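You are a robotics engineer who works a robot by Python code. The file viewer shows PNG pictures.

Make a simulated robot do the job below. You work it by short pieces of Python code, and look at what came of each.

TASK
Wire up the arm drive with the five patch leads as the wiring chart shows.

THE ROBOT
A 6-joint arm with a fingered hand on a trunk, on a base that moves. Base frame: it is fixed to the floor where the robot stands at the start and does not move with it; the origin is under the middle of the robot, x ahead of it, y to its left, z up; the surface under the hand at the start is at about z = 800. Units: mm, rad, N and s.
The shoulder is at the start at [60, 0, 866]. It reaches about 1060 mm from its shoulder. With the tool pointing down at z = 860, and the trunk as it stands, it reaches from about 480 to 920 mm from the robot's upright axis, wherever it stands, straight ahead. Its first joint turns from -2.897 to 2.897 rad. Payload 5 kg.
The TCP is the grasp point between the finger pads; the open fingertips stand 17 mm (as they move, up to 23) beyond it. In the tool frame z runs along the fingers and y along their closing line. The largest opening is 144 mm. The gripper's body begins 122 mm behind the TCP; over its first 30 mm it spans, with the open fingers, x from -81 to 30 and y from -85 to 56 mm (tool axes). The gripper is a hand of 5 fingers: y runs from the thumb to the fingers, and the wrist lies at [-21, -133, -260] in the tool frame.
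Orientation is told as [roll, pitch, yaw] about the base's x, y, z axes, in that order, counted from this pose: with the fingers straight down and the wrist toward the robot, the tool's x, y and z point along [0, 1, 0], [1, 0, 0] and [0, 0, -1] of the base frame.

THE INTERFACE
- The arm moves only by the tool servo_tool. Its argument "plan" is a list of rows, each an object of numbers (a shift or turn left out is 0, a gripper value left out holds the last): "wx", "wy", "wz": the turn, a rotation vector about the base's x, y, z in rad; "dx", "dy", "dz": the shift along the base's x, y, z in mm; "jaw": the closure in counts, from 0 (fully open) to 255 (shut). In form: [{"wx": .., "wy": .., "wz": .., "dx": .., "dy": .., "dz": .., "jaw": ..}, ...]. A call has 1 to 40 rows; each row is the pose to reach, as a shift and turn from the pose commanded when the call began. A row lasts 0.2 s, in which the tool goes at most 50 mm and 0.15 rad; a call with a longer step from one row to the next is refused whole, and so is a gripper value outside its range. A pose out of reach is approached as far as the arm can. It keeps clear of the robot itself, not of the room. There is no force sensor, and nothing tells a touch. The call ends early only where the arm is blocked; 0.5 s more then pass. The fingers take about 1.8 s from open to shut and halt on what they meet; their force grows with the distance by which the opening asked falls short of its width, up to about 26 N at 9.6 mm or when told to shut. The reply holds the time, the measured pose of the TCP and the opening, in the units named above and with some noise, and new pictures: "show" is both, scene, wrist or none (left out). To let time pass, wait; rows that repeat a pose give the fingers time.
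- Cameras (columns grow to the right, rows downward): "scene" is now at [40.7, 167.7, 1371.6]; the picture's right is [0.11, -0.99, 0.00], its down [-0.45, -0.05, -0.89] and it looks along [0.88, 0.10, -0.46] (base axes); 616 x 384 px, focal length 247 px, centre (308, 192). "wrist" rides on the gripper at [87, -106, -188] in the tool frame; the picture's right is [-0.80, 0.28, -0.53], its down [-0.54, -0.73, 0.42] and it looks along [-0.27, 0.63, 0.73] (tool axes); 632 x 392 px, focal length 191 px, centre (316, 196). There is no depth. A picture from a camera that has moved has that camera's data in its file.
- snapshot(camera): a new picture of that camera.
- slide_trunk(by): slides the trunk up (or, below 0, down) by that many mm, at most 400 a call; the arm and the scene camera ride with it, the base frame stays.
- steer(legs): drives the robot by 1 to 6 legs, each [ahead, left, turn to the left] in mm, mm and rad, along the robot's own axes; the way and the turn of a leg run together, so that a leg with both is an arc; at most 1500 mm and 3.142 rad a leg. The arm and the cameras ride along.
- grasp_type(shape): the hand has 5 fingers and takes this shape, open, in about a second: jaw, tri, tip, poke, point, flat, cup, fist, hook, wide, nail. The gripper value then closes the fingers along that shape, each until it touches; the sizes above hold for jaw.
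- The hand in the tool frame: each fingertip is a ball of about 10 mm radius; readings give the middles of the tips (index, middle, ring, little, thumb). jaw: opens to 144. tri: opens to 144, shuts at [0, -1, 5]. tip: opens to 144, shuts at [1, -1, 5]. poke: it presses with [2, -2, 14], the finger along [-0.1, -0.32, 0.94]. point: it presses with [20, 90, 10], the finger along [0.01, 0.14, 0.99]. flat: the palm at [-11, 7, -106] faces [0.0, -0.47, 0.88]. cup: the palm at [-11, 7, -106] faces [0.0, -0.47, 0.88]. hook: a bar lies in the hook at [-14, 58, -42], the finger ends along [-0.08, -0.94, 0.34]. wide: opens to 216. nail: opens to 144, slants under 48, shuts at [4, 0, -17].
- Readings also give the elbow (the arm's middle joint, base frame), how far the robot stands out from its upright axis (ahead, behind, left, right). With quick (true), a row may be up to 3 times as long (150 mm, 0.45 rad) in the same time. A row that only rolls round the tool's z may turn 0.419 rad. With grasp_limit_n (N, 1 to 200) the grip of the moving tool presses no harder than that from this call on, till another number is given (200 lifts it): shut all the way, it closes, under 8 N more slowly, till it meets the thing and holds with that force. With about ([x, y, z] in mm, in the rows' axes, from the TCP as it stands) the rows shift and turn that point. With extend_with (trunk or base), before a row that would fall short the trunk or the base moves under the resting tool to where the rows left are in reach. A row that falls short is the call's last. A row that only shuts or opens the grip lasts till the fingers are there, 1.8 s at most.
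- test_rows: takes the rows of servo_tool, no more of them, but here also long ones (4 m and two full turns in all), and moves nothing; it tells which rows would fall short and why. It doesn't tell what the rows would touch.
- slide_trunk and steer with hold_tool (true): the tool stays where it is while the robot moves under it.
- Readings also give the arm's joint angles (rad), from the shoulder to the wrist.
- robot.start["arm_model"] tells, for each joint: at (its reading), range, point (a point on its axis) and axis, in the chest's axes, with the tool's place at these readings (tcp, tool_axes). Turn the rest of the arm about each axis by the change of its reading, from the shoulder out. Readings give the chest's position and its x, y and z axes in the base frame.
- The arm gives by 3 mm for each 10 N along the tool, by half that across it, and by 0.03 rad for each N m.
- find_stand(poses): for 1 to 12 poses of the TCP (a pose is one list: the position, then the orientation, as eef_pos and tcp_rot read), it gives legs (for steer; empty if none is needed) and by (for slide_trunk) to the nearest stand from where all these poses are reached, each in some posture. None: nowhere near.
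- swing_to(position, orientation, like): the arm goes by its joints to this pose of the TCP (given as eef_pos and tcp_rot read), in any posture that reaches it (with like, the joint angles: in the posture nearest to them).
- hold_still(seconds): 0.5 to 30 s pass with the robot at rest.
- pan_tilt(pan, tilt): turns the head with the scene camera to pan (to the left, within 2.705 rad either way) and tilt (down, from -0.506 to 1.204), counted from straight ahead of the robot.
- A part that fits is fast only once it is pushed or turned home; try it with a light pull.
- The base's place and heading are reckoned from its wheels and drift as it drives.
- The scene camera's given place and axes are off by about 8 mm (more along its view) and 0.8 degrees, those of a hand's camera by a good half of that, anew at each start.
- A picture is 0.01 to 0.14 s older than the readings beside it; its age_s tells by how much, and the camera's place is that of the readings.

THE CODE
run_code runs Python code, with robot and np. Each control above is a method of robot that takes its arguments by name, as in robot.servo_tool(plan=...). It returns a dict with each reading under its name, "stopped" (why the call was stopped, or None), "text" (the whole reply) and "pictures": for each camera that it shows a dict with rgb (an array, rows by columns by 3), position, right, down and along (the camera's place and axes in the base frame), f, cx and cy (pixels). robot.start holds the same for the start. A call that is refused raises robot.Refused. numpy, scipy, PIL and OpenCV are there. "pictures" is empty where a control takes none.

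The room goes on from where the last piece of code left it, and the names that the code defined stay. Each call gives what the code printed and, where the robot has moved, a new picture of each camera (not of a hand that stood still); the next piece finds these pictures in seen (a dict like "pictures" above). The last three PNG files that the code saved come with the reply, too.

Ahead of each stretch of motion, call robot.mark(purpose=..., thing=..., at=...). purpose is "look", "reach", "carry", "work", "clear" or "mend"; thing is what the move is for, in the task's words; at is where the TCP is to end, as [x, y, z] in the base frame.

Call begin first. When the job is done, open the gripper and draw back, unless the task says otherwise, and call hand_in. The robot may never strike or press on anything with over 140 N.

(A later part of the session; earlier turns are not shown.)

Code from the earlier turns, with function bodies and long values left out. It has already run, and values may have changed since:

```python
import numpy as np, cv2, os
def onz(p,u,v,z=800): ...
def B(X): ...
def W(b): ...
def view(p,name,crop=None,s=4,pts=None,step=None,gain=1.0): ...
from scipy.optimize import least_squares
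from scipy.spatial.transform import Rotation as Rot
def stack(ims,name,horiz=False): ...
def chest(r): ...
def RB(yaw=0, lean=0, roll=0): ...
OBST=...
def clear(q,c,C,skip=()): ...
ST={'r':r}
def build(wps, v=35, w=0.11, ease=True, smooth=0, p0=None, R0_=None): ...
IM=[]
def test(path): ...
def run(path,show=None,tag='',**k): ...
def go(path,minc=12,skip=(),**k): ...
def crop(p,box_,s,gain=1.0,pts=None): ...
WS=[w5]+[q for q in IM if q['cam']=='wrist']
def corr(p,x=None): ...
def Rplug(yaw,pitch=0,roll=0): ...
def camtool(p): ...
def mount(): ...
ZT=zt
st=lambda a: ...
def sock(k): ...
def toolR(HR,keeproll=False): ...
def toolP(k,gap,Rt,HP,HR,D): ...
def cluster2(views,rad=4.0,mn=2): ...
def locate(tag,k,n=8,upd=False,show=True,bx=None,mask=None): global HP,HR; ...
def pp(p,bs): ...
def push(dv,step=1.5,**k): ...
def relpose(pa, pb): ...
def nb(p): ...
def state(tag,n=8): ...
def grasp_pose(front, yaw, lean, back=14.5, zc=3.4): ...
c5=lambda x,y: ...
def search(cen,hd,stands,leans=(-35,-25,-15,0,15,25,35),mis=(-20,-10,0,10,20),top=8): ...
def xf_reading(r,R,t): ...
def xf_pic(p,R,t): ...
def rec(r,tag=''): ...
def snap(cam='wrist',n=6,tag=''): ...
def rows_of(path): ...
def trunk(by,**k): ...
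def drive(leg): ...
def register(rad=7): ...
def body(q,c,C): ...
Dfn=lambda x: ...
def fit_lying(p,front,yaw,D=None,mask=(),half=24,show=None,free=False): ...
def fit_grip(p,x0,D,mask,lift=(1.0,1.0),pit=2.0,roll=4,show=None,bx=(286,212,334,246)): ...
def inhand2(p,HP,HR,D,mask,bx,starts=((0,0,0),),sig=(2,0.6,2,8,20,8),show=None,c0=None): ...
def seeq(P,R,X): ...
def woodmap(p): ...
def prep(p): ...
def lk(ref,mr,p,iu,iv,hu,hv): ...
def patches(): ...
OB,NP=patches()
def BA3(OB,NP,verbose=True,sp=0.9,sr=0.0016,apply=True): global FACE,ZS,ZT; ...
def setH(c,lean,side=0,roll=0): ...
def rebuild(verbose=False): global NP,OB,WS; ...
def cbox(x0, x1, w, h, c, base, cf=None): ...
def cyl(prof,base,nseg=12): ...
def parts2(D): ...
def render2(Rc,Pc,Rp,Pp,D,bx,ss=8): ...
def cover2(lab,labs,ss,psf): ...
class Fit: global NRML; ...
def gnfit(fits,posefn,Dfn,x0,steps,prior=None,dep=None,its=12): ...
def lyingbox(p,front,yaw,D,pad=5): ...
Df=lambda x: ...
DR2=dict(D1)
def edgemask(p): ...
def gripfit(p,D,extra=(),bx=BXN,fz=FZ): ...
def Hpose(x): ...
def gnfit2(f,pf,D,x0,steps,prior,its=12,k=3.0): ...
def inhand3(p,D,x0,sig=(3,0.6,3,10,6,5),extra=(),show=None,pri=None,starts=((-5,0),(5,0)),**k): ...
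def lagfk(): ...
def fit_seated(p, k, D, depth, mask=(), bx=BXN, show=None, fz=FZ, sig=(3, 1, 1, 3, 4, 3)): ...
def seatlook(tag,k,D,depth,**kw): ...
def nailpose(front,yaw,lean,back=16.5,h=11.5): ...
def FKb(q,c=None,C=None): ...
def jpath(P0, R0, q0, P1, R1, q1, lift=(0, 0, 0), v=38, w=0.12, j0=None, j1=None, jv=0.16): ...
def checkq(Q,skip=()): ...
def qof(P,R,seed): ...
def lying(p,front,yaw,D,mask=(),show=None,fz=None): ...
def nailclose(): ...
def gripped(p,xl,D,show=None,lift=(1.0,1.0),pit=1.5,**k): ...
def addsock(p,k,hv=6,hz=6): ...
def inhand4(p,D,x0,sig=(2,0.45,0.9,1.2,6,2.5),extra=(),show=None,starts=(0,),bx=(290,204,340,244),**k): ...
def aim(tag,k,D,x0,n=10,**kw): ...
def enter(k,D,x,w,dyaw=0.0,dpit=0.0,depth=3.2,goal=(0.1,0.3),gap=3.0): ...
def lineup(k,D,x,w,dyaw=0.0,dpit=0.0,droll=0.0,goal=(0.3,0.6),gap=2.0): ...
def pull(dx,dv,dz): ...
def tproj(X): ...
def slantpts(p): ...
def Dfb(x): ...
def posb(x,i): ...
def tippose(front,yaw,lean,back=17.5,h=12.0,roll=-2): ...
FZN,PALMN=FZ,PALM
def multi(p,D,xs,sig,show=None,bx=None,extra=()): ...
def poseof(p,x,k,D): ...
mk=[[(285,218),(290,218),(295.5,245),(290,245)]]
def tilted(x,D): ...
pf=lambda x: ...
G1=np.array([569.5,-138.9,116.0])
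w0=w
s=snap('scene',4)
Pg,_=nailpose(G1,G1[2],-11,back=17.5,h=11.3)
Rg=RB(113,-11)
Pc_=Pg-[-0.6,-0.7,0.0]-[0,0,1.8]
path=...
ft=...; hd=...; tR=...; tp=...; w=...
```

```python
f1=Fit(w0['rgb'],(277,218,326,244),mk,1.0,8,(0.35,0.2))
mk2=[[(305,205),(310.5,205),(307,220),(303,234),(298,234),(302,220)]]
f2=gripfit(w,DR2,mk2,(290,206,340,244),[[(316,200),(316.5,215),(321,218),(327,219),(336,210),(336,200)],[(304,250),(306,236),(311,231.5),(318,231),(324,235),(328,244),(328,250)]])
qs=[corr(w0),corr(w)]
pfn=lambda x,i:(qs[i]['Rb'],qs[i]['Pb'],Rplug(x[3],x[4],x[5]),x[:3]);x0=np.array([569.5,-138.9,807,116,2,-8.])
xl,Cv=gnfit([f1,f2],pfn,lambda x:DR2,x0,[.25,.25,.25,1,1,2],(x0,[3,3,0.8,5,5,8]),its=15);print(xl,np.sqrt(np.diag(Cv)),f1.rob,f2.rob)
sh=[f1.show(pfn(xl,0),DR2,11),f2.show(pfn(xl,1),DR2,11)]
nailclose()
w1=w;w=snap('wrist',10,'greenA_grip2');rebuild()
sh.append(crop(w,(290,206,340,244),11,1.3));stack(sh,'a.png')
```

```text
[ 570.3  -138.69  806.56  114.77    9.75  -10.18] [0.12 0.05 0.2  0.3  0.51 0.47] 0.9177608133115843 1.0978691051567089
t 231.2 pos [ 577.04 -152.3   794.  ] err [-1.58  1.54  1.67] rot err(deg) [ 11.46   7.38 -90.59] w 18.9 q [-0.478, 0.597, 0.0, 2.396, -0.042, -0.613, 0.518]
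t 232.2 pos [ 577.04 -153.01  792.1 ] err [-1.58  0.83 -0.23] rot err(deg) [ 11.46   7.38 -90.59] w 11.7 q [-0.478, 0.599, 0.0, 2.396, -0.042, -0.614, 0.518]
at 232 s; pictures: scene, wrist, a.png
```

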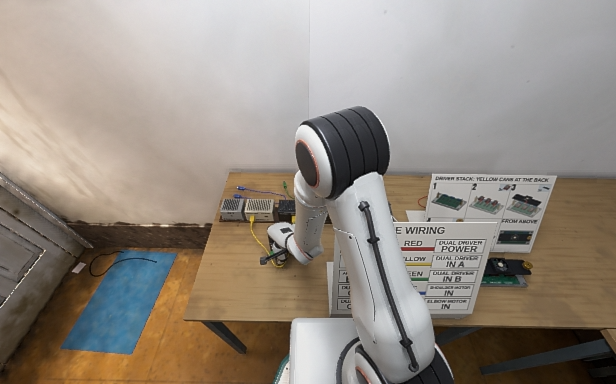

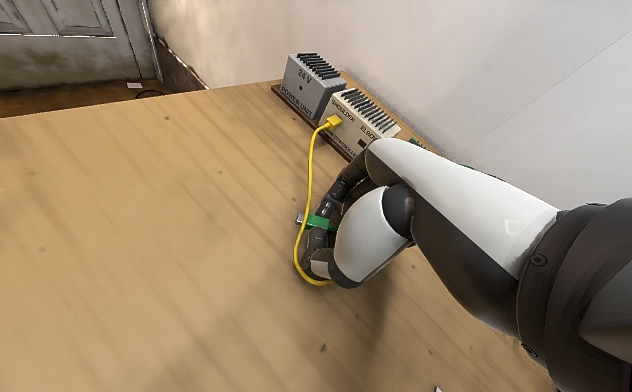

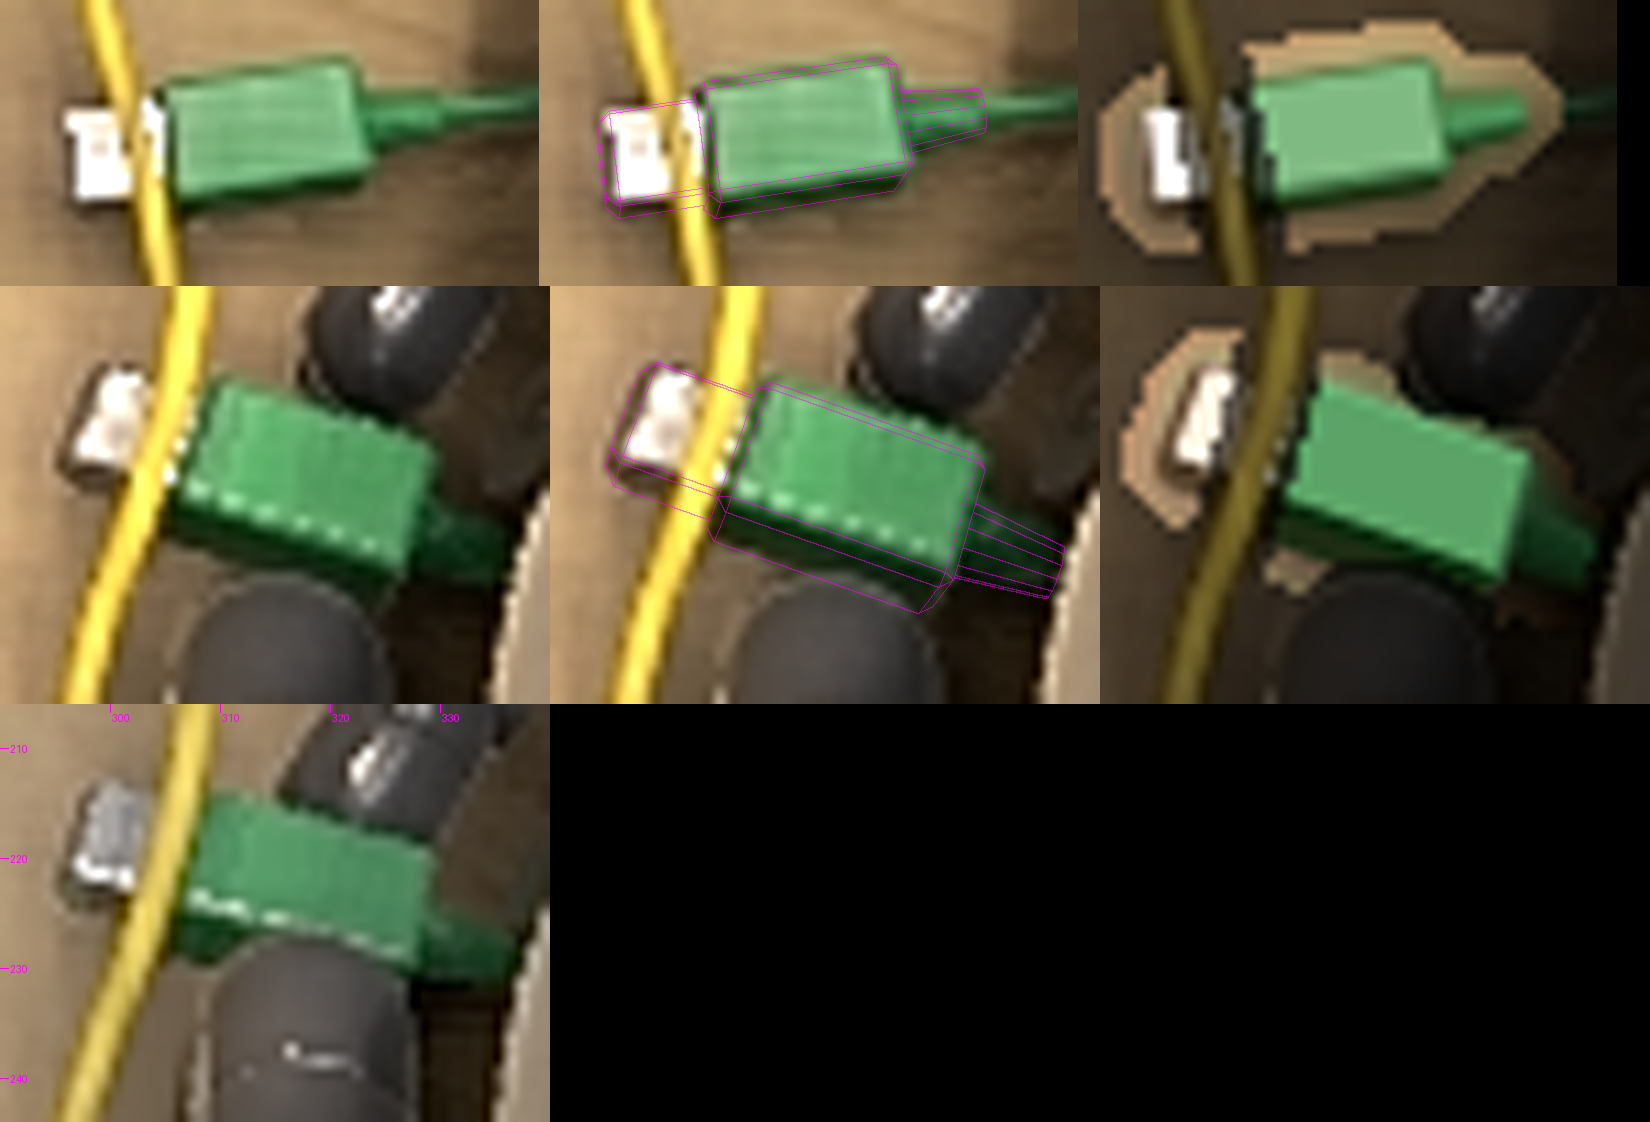

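```python
def gripped2(p,D,tip0,yaw,pit,roll,sig,extra=(),show=None,**k):
    q=corr(p);f=gripfit(p,D,extra,**k);f.ss=12
    pf=lambda x:(q['Rb'],q['Pb'],Rplug(x[4],x[3],x[5]),x[:3]-Rplug(x[4],x[3],x[5])[:,0]*D['nl'])
    x0=np.r_[tip0,pit,yaw,roll];x,Cv,_=gnfit2(f,pf,D,x0,[.25,.25,.25,1,1,2],(x0,sig));tp,tR=camtool(p);R=tR.T@pf(x)[2];c=tR.T@(pf(x)[3]-tp)-13*R[:,0]
    s_=least_squares(lambda y:Rot.from_matrix(Hpose(np.r_[c,y])[1].T@R).as_rotvec(),[-15,0,0]).x
    print('tip',x[:3],'pitch,yaw,roll',x[3:],'in hand',np.r_[c,s_],'tip in tool',tR.T@(x[:3]-tp),'rob %.2f'%f.rob,p['r']['fingertips'][0],p['r']['fingertips'][4])
    if show is not None: show.append(f.show(pf(x),D,11))
    return np.r_[c,s_]
t0=xl[:3]+Rplug(*xl[3:])[:,0]*DR2['nl'];print(t0)
sh=[]
for pit,yw in((9,116),(4,118),(13,114)):
    xg_=gripped2(w,DR2,np.r_[t0[:2],ZT+4.7],yw,pit,0,[2,2,0.5,3,5,4],extra=[[(305.5,205),(311,205),(307.5,220),(304,234),(299,234),(302.5,220)]],show=sh,bx=(290,206,340,244),fz=FZN)
    if pit==9: xg=xg_
stack(sh,'a.png')
```

```text
[ 565.19 -127.62  804.46]
tip [ 564.55 -127.63  804.24] pitch,yaw,roll [ 10.27 118.51   2.04] in hand [  7.82  -0.19 -15.39 -21.38  -5.71   1.21] tip in tool [31.33 -2.71 -6.19] rob 1.11 [4.0, 13.9, -17.1] [3.1, -16.1, -19.6]
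tip [ 565.3  -127.73  804.37] pitch,yaw,roll [  3.04 119.53  -2.31] in hand [  6.55   0.94 -12.54 -14.12  -6.78  -2.46] tip in tool [30.98 -2.06 -6.39] rob 1.22 [4.0, 13.9, -17.1] [3.1, -16.1, -19.6]
tip [ 564.7  -127.71  804.19] pitch,yaw,roll [ 12.68 117.37   2.24] in hand [  8.04  -0.59 -16.37 -23.79  -4.56   1.43] tip in tool [31.18 -2.6  -6.16] rob 1.09 [4.0, 13.9, -17.1] [3.1, -16.1, -19.6]
at 232 s; pictures: a.png
```

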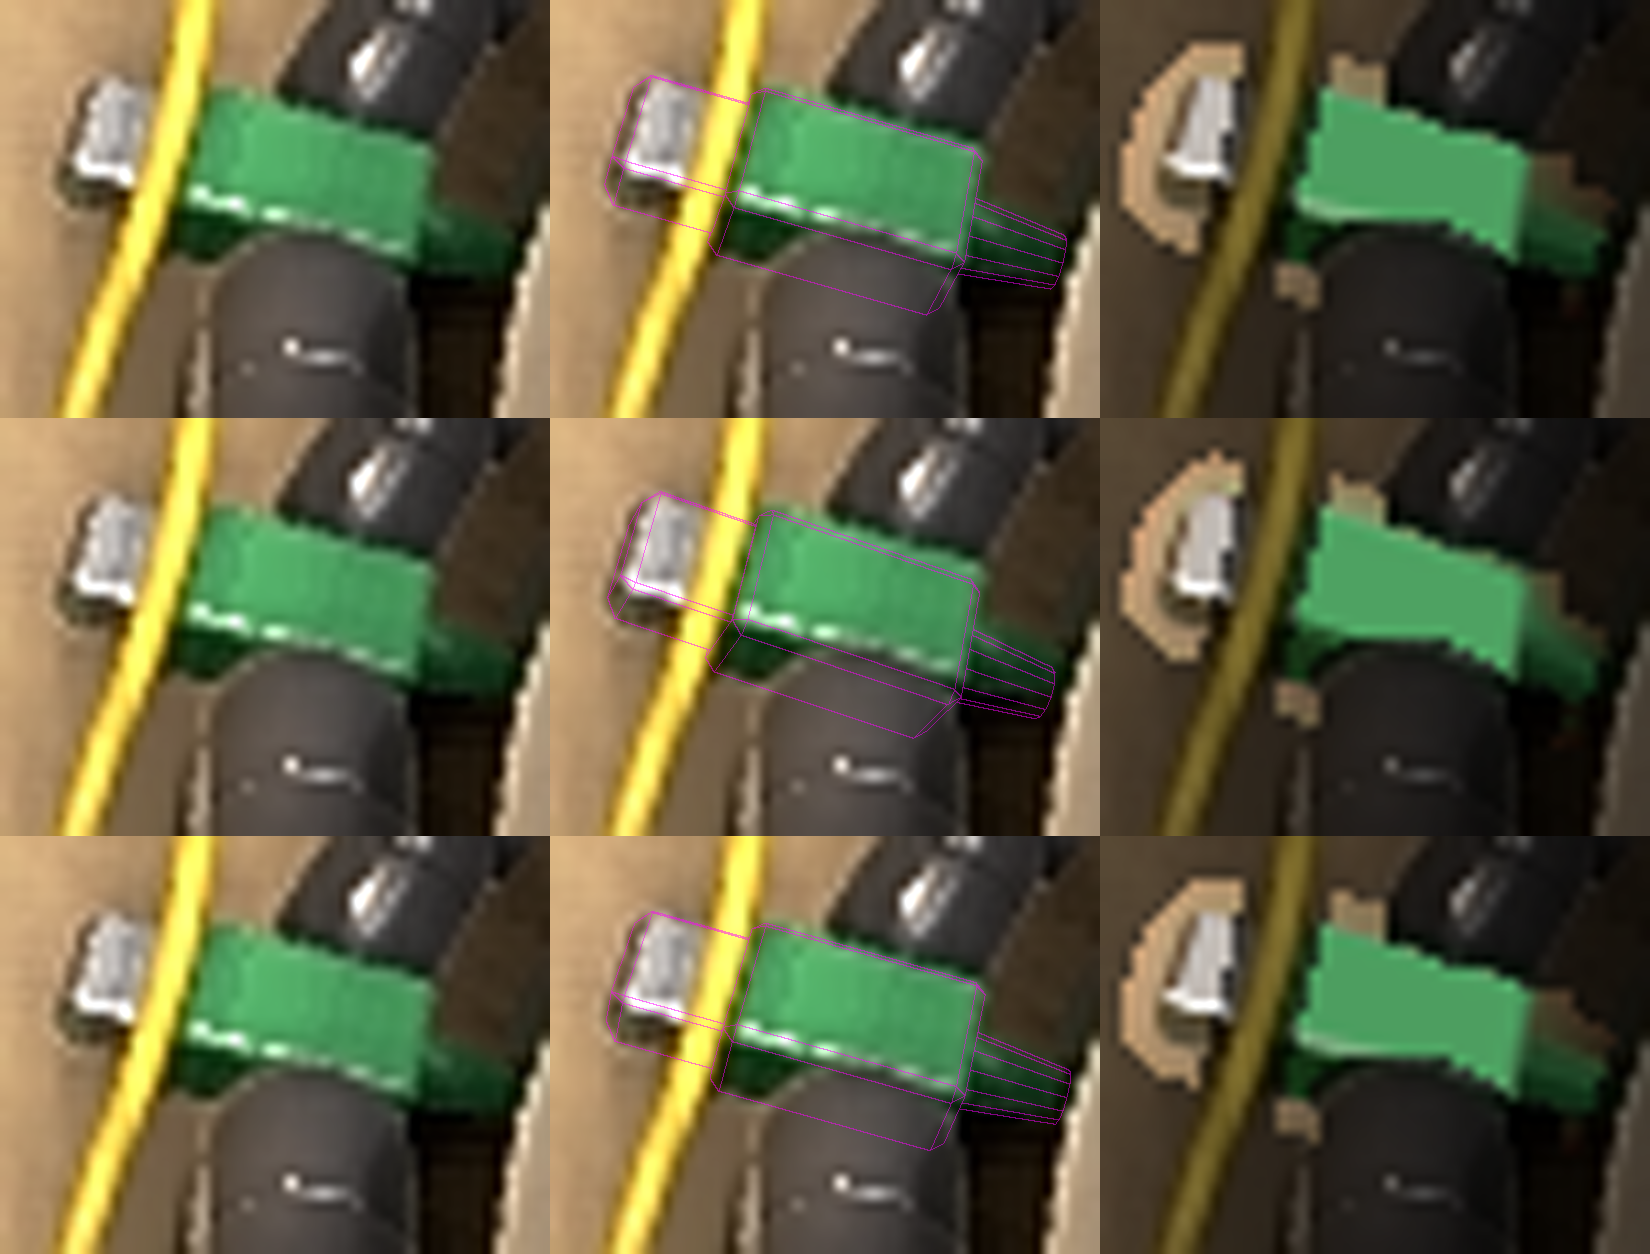

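```python
robot.mark(purpose='carry',thing='green lead, first plug',at=W(sock('cE')+[-38,0,-17]).tolist())
p=ST['p'].copy();hv=Rplug(116)[:,0]
path=build([(p-hv*8+[0,0,2.5],RB(109,-11),255,6),(p-hv*22+[2,0,7],RB(101,-11),255,10),(p-hv*28+[8,0,30],RB(92,-12),255,16)],w=0.09,ease=False)
if go(path,minc=15):
    w=snap('wrist',8,'greenA_lift2');rebuild();sh=[]
    x=inhand4(w,DR2,xg+[0,0,0.3,0,3,0],sig=(2,0.7,0.5,1.5,6,2.5),show=sh,fz=FZN);stack(sh,'a.png');P_,R_=Hpose(x);print(P_+R_[:,0]*DR2['nl'],ST['r']['fingertips'][0],ST['r']['fingertips'][4])
```

```text
rows 5 maxdq 0.13 qend [-0.53  0.5   0.    2.44  0.46 -0.55  0.38] bad [] {'chart': (22, 'wrist', 0), 'dev': (50, 'hand', 4)}
t 233.7 pos [ 596.71 -178.73  822.1 ] err [-2.18  0.27 -0.23] rot err(deg) [ 13.5    4.39 -90.54] w 9.5 q [-0.532, 0.496, 0.0, 2.449, 0.461, -0.567, 0.394]
 fit [  7.49  -0.08 -14.69 -22.34  -6.03   2.96] rob 1.06
[30.83 -2.74 -5.1 ] [3.2, 14.3, -15.6] [3.1, -16.1, -19.6]
at 234 s; pictures: scene, wrist, a.png
```

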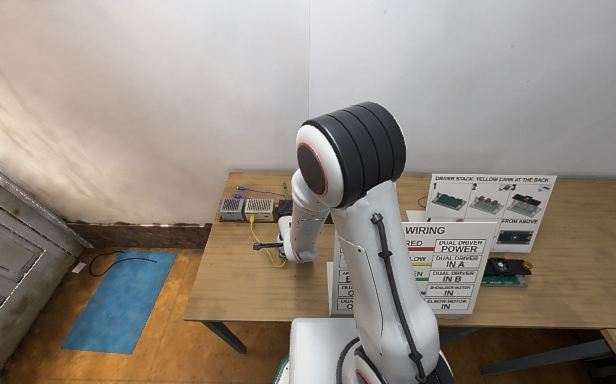

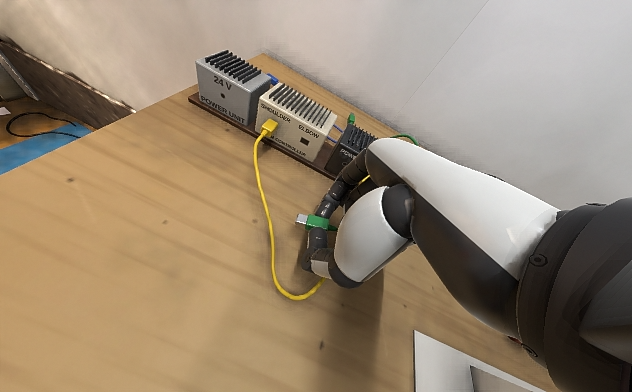

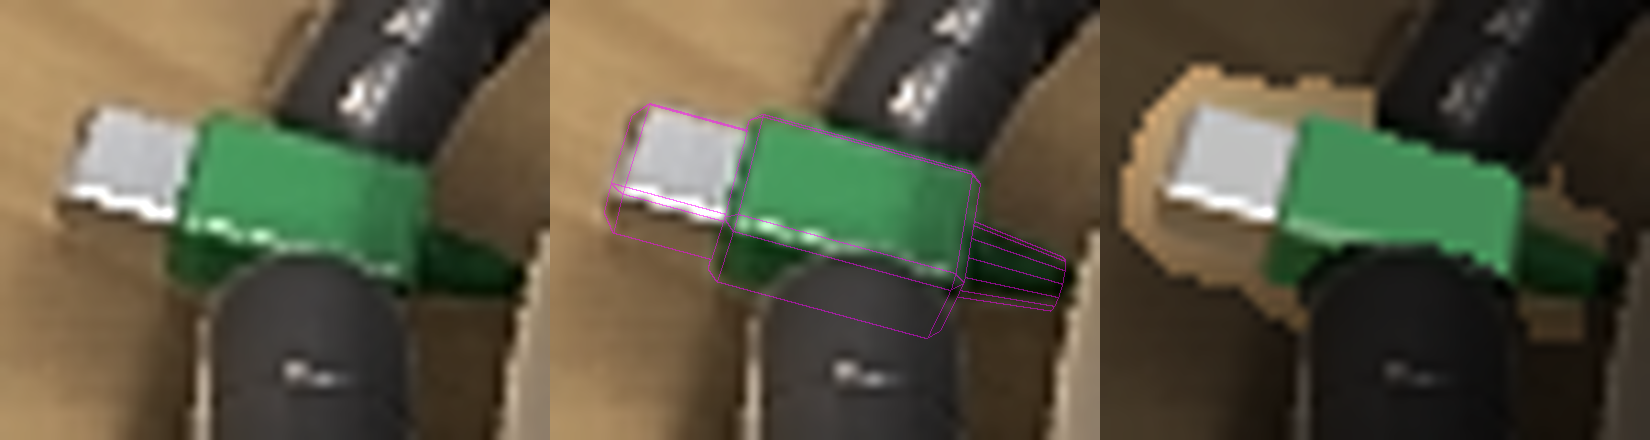

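```python
def multi(p,D,xs,sig,show=None,bx=(290,204,340,244),extra=(),fz=None,pr=True):
    f=gripfit(p,D,list(extra)+edgemask(p),bx=bx,fz=fz or FZN);f.ss=12;Rc,Pc=mount();pf=lambda x:(Rc,Pc,*Hpose(x)[::-1]);out=[]
    for x0 in xs:
        x0=np.array(x0,float);x,Cv,c=gnfit2(f,pf,D,x0,[.25,.25,.25,1,1,2],(x0,sig),its=10);out.append((f.rob,x));P_,R_=Hpose(x)
        if pr: print(x,'rob %.3f'%f.rob,'tip',P_+R_[:,0]*D['nl'])
    out.sort(key=lambda a:a[0])
    if show is not None: f.setup(pf(out[0][1]),D);show.append(f.show(pf(out[0][1]),D,11))
    return out
def aim2(tag,k,D,x0,sig=(2,1.0,0.4,1.2,6,3),n=10,var=((0,0),(0.9,3),(-0.6,0),(0.6,7)),**kw):
    w=snap('wrist',n,tag=tag);rebuild();tp,tR=camtool(w);sh=[]
    print('rot',Rot.from_matrix(tR@ST['R'].T).as_rotvec(degrees=True),'obs',(OB[:,0]==len(WS)-1).sum(),'w',ST['r']['width'],ST['r']['fingertips'][0],ST['r']['fingertips'][4])
    x=multi(w,D,[np.array(x0)+[0,a,0,0,0,b] for a,b in var],sig,sh,**kw)[0][1];print(poseof(w,x,k,D));P_,R_=Hpose(x)
    stack(sh+[crop(w,(262,195,368,255),15,1.4,pts=pp(w,[sock(k),tp+tR@(P_+R_[:,0]*D['nl'])]))],'a.png');return w,x
o=multi(w,DR2,[x+[0,a,0,0,0,b] for a,b in ((0,0),(0.9,3),(0.6,7))],(2,1,0.4,1.2,6,3));xh=o[0][1]
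HP,HR=Hpose(xh);Rt=Rot.from_euler('z',-4,degrees=True).as_matrix()@toolR(HR,True);Pt=toolP('cE',7.5,Rt,HP,HR,DR2)-[0.2,0.9,-1.4];print(Pt,Rt)
P1=Pt+[-12,-2,6];qb=qof(P1,Rt,[-0.84,1.07,0,1.2,-1.06,1.58,2.33]);qa=qof(ST['p'],ST['R'],ST['r']['joint angles'])
rows,Q=jpath(ST['p'],ST['R'],qa,P1,Rt,qb,lift=(0,10,22));checkq(Q);print(Q[::3]);rows+=build([(Pt,Rt,255,5)],p0=P1,R0_=Rt,ease=False);t=test(rows);print(t[:30]);print([np.round(a[0]).tolist() for a in rows])
```

```text
[  7.38   0.01 -14.46 -22.69  -5.95   3.62] rob 1.059 tip [30.66 -2.62 -4.73]
[  7.4    0.43 -14.43 -23.04  -6.42   2.68] rob 1.075 tip [30.6  -2.41 -4.56]
[  7.35  -0.03 -14.4  -22.66  -6.08   4.97] rob 1.069 tip [30.63 -2.72 -4.68]
[ 684.9  -109.44  826.76] [[ 0.91 -0.18  0.38]
 [-0.14 -0.98 -0.13]
 [ 0.39  0.06 -0.92]]
20 rows; out of range False {'chart': (32, 'wrist', 1), 'dev': (13, 'hand', 7)}
[[-0.5   0.48  0.    2.42  0.39 -0.46  0.48]
 [-0.45  0.47  0.    2.32  0.17 -0.16  0.8 ]
 [-0.46  0.49  0.    2.17 -0.1   0.19  1.18]
 [-0.53  0.55  0.    1.99 -0.38  0.58  1.58]
 [-0.64  0.65  0.    1.81 -0.64  0.93  1.96]
 [-0.76  0.78  0.    1.65 -0.86  1.23  2.29]
 [-0.85  0.93  0.    1.48 -1.06  1.5   2.57]]
every row is in reach
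fingerti
[[602.0, -175.0, 826.0], [605.0, -170.0, 830.0], [609.0, -165.0, 834.0], [613.0, -161.0, 837.0], [616.0, -156.0, 841.0], [621.0, -151.0, 844.0], [625.0, -146.0, 846.0], [629.0, -142.0, 848.0], [634.0, -137.0, 849.0], [638.0, -133.0, 850.0], [642.0, -130.0, 850.0], [646.0, -126.0, 849.0], [650.0, -124.0, 848.0], [654.0, -121.0, 847.0], [657.0, -119.0, 845.0], [661.0, -117.0, 843.0], [664.0, -115.0, 841.0], [667.0, -114.0, 838.0], [670.0, -113.0, 836.0], [673.0, -111.0, 833.0], [677.0, -111.0, 831.0], [681.0, -110.0, 829.0], [685.0, -109.0, 827.0]]
at 234 s; pictures: scene, wrist
```

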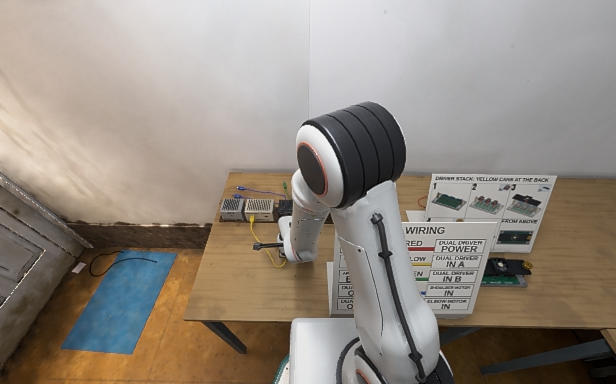

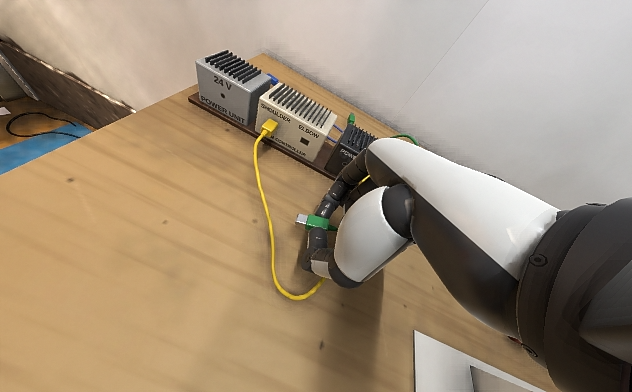

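```python
xh=np.array([7.4,0.0,-14.6,-22.5,-6.0,3.6]);HP,HR=Hpose(xh);Rt=Rot.from_euler('zx',[-3,1.5],degrees=True).as_matrix()@toolR(HR,True);Pt=toolP('cE',7.5,Rt,HP,HR,DR2)-[0.2,0.9,-1.4]
P1=Pt+[-12,-2,6];qb=qof(P1,Rt,qb)
rows,Q=jpath(ST['p'],ST['R'],qa,P1,Rt,qb,lift=(-14,12,22));checkq(Q);rows+=build([(Pt,Rt,255,5)],p0=P1,R0_=Rt,ease=False);t=test(rows)
if t.startswith('every'):
    run(rows);w,x=aim2('greenA_near4','cE',DR2,xh)
```

```text
19 rows; out of range False {'chart': (32, 'wrist', 1), 'dev': (25, 'hand', 6)}
t 238.6 pos [ 681.38 -109.81  826.8 ] err [-3.48 -0.32  0.15] rot err(deg) [ 17.78 -19.59 -86.86] w 8.0 q [-0.867, 0.983, 0.0, 1.438, -1.105, 1.52, 2.669]
rot [ 0.   -0.19  0.4 ] obs 50 w 8.0 [5.0, 14.6, -15.0] [0.2, -16.0, -19.3]
[  6.26  -0.72 -14.39 -23.29 -12.45   5.13] rob 0.858 tip [29.01 -6.19 -4.6 ]
[  6.29   1.58 -14.54 -23.8   -5.42   9.5 ] rob 1.479 tip [29.4  -0.81 -4.34]
[  6.32  -0.78 -14.48 -23.06 -12.79   5.59] rob 0.855 tip [29.08 -6.39 -4.78]
[  6.23   1.45 -14.52 -23.45  -5.6   17.23] rob 1.449 tip [29.39 -1.02 -4.47]
tip-sock [-11.43   3.6    0.76] yaw 3.8 up -0.7 roll 3.6 TCP-sock [-37.16   0.61 -14.69] lag [-2.82  0.36  0.2 ]
at 239 s; pictures: scene, wrist, a.png
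```

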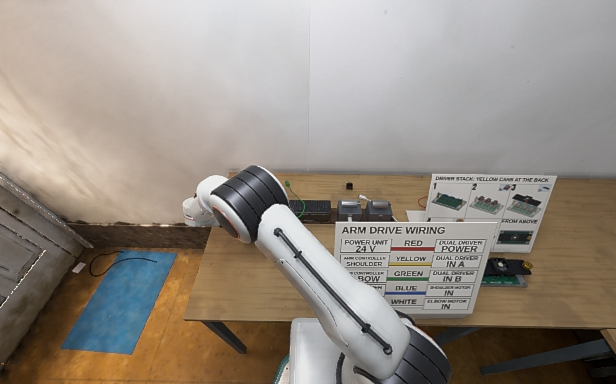

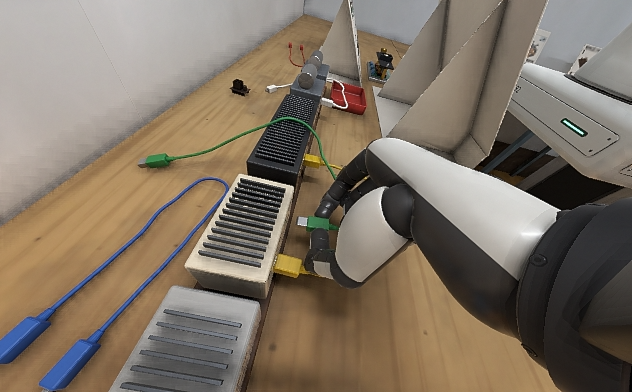

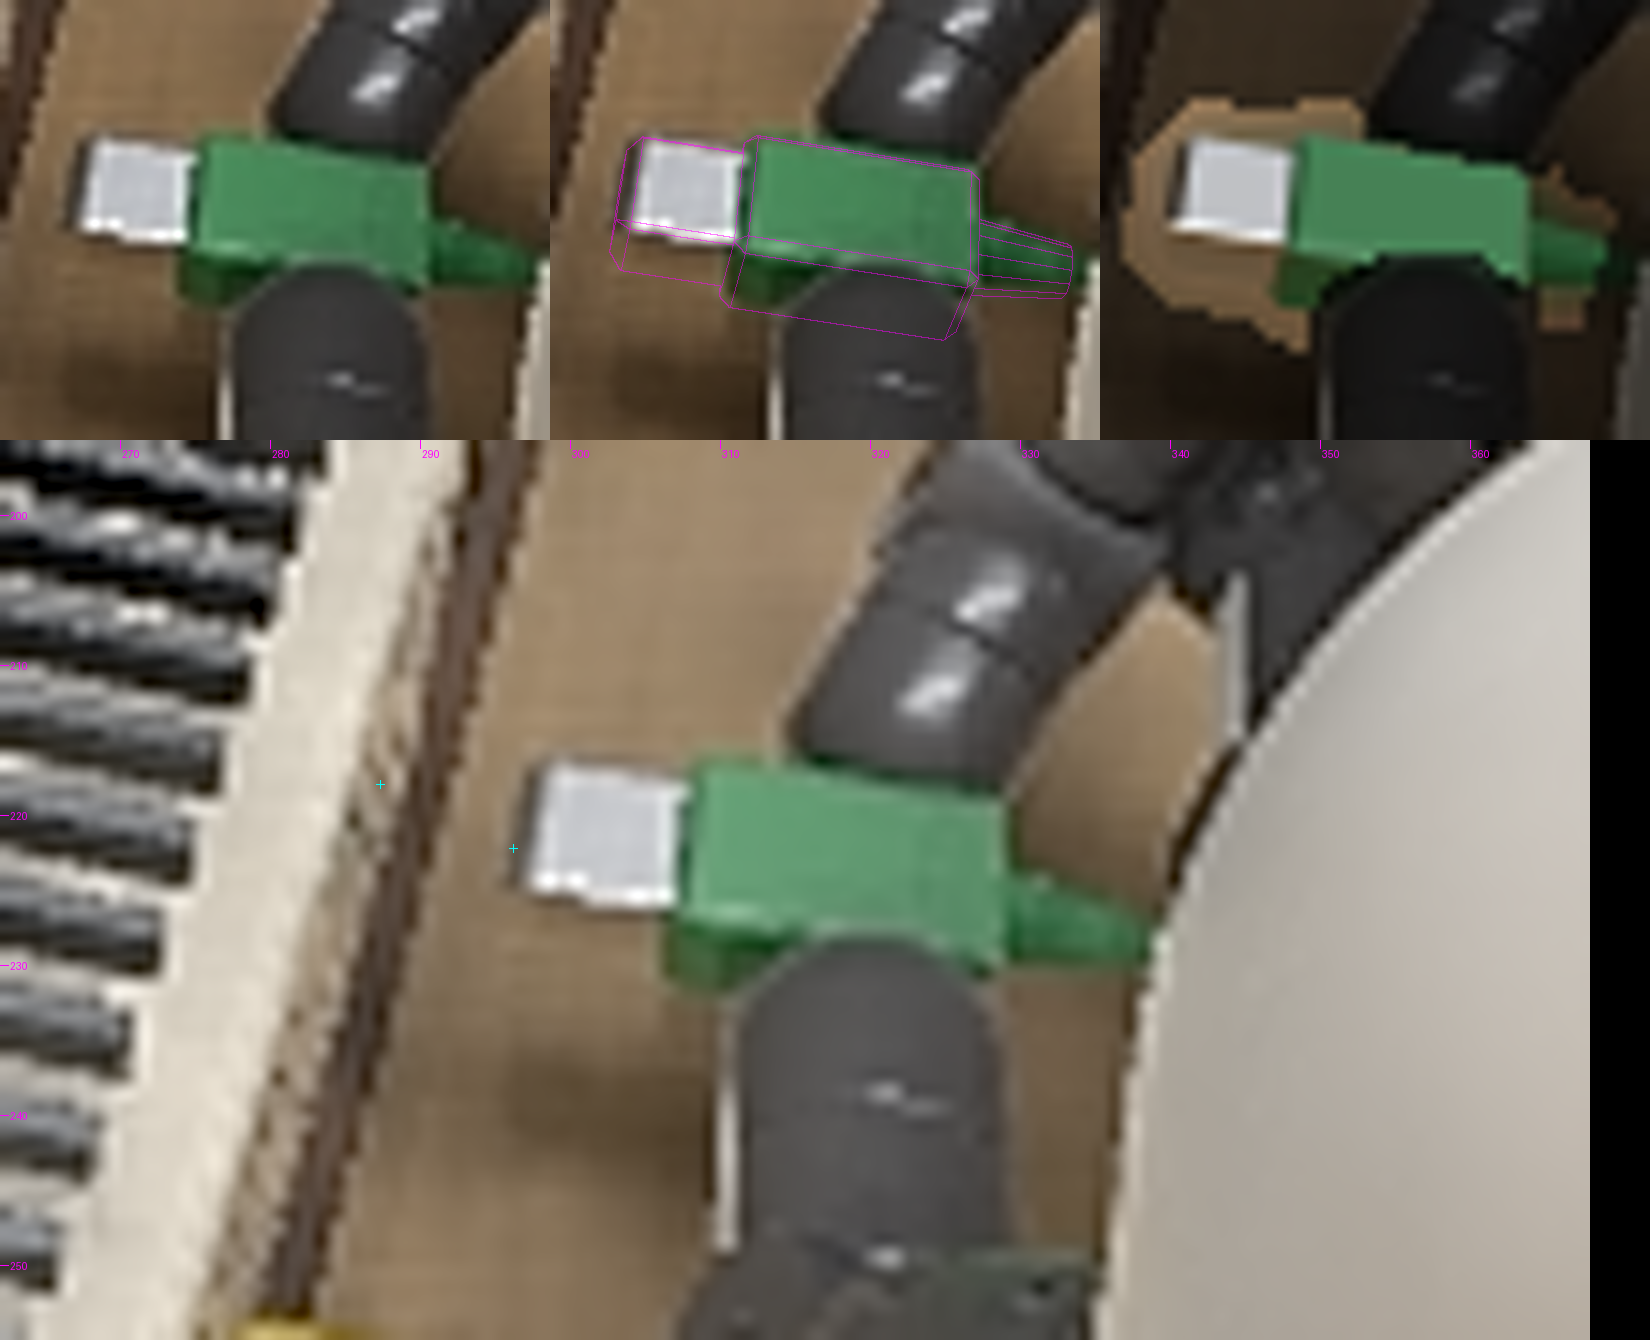

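```python
Y=sock('cS');pts=pp(w,[Y+[a,b,6.4] for a in(0,-26) for b in(-7.6,7.6)])
stack([crop(w,(268,225,345,295),12,1.6,pts=pts),crop(IM[100],(285,225,362,295),12,1.6)],'a.png',horiz=True)
q=corr(w);print(q['Pb'],camtool(w))
for px in((304.5,262),(312,258),(320,249)):
    print(px,[np.round(B(onz(q,*px,z)),1).tolist() for z in(845,855,865)])
```

```text
[ 706.8    15.02 1036.58] (array([ 682.04, -109.13,  826.84]), array([[ 0.91, -0.16,  0.38],
       [-0.13, -0.99, -0.09],
       [ 0.39,  0.04, -0.92]]))
(304.5, 262) [[690.2, -60.5, 845.0], [691.1, -56.6, 855.0], [691.9, -52.6, 865.0]]
(312, 258) [[683.2, -66.3, 845.0], [684.4, -62.1, 855.0], [685.7, -57.8, 865.0]]
(320, 249) [[676.0, -78.0, 845.0], [677.6, -73.2, 855.0], [679.2, -68.3, 865.0]]
at 239 s; pictures: a.png
```

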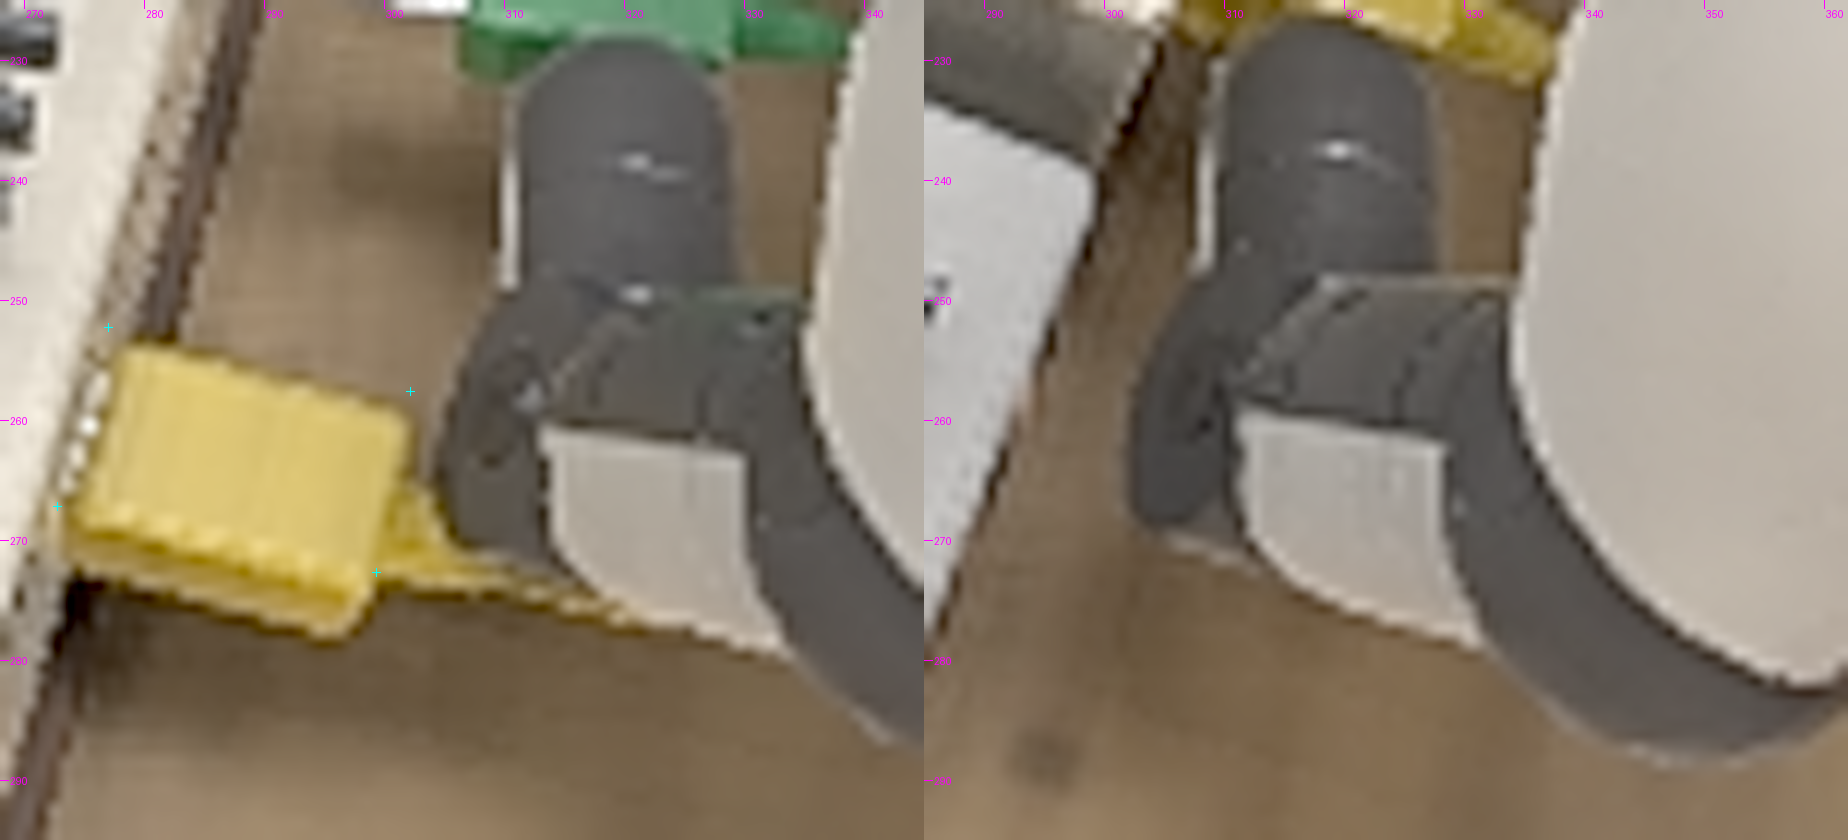

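```python
def seated(p,k,D,mask=(),show=None):
    q=corr(p);c=np.array(pp(p,[sock(k)+[a,b,d] for a in(0,-D['L']-8) for b in(-8,8) for d in(-7,7)]));bx=(max(int(c[:,0].min())-3,0),max(int(c[:,1].min())-3,0),min(int(c[:,0].max())+4,632),min(int(c[:,1].max())+4,392))
    Ds=dict(D);Ds['nl']=2.0;Ds['nf']=0.3;f=Fit(p['rgb'],bx,list(mask)+edgemask(p),1.0,8,(0.35,0.2))
    pf=lambda x:(q['Rb'],q['Pb'],Rplug(x[4],x[3],x[5]),sock(k)+x[:3]);x0=np.zeros(6)
    x,Cv,_=gnfit2(f,pf,Ds,x0,[.25,.25,.25,1,1,2],(x0,[2,1,0.4,2,5,3]),its=10);print(p['tag'],k,'front-sock',x[:3],'down,yaw,roll',x[3:],'rob %.2f'%f.rob)
    if show is not None: show.append(f.show(pf(x),Ds,9))
    return x
sh=[]
for t in ('greenA_near','green_drag'): seated([p for p in IM if p['tag']==t][0],'cS',DR2,show=sh)
seated(w,'cS',DR2,mask=[[(303,250),(303,270),(320,276),(320,250)]],show=sh);stack(sh,'a.png')
```

```text
greenA_near cS front-sock [-0.25 -0.06  0.11] down,yaw,roll [2.08 0.96 4.78] rob 1.12
green_drag cS front-sock [-0.19  0.2  -0.4 ] down,yaw,roll [-0.64  0.95  2.36] rob 1.54
greenA_near4 cS front-sock [-0.38  0.22 -0.32] down,yaw,roll [-2.71 -2.33  2.15] rob 1.48
at 239 s; pictures: a.png
```

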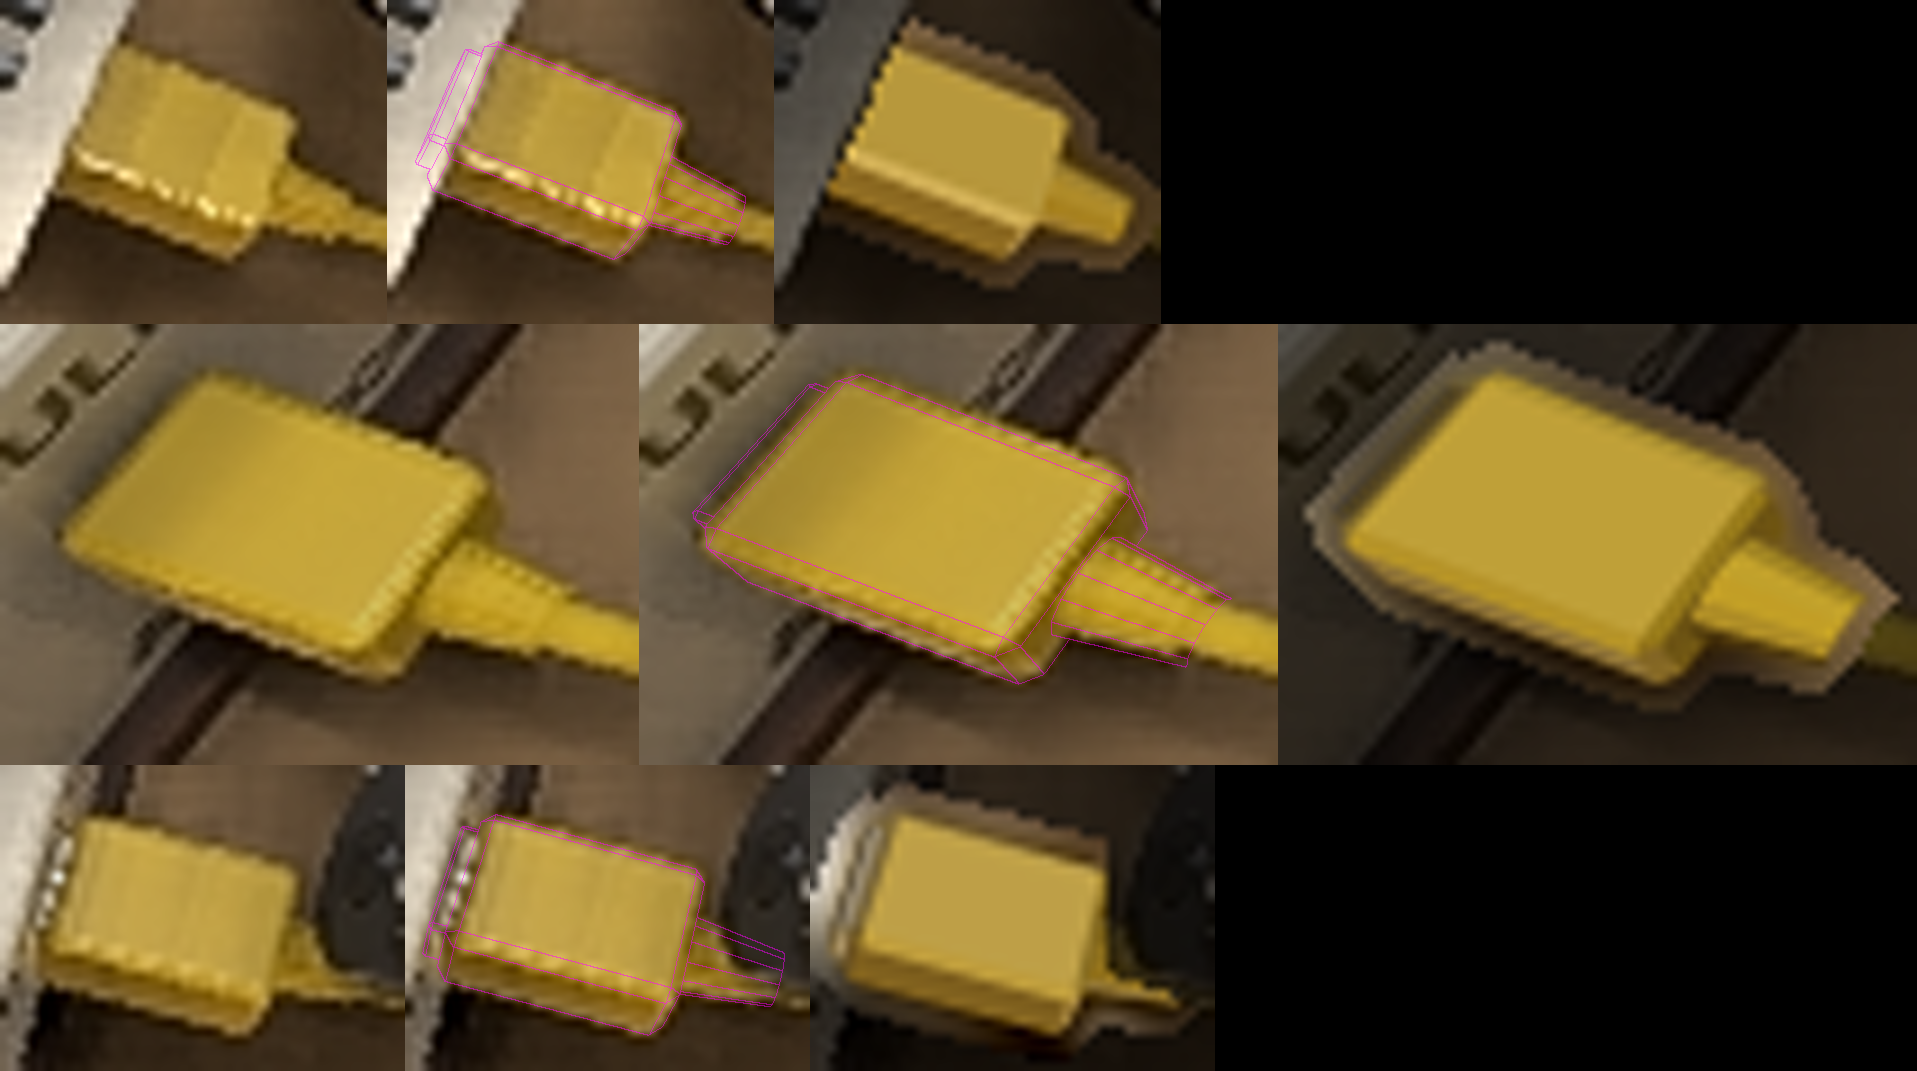

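```python
xh=np.array([7.2,0.0,-14.5,-22.8,-6.5,4.5]);HP,HR=Hpose(xh);Rt=Rplug(6.5,8,3.5)@HR.T;Pt=toolP('cE',7.0,Rt,HP,HR,DR2)-[0.0,0.9,-1.2]
def knuckle(P,R): return P+R@np.array([5,-41.5,-28.5])
print(Pt-ST['p'],knuckle(*camtool(w))-sock('cS'),knuckle(Pt+[12.5,0,0],Rt)-sock('cS'))
robot.mark(purpose='mend',thing='green lead: lift the thumb off the yellow plug',at=W(Pt).tolist())
path=build([(ST['p']+[-6,-0.5,1],ST['R'],255,4),(Pt+[-2,0,0.5],Rt,255,4),(Pt,Rt,255,3)],w=0.07,ease=False)
if go(path,minc=5): w,x=aim2('greenA_near5','cE',DR2,xh)
```

```text
[-0.83 -4.48  3.75] [-37.24 -10.42  12.01] [-25.68 -15.83  16.31]
rows 6 maxdq 0.06 qend [-0.83  0.93  0.    1.49 -1.07  1.44  2.47] bad [] {'dev': (22, 'hand', 5)}
t 240.4 pos [ 683.22 -113.49  828.7 ] err [-0.81  0.49 -1.7 ] rot err(deg) [  8.56 -16.31 -89.61] w 8.6 q [-0.834, 0.932, 0.0, 1.487, -1.073, 1.443, 2.475]
rot [-0.2  -0.15 -0.16] obs 65 w 8.6 [6.2, 14.6, -15.3] [3.2, -16.9, -18.7]
[  7.77  -0.46 -14.3  -23.93  -6.54   6.46] rob 0.918 tip [30.81 -3.35 -4.08]
[  7.78  -0.48 -14.26 -23.91  -6.53   6.78] rob 0.913 tip [30.82 -3.37 -4.05]
[  7.81  -0.54 -14.35 -23.98  -6.5    6.67] rob 0.911 tip [30.84 -3.42 -4.11]
[  7.76  -0.5  -14.24 -23.96  -6.48   7.1 ] rob 0.914 tip [30.8  -3.36 -4.  ]
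tip-sock [-5.91  1.38 -0.93] yaw 6.3 up -9.0 roll 5.5 TCP-sock [-34.61  -2.49 -12.8 ] lag [ 0.57  1.75 -1.68]
at 240 s; pictures: scene, wrist, a.png
```

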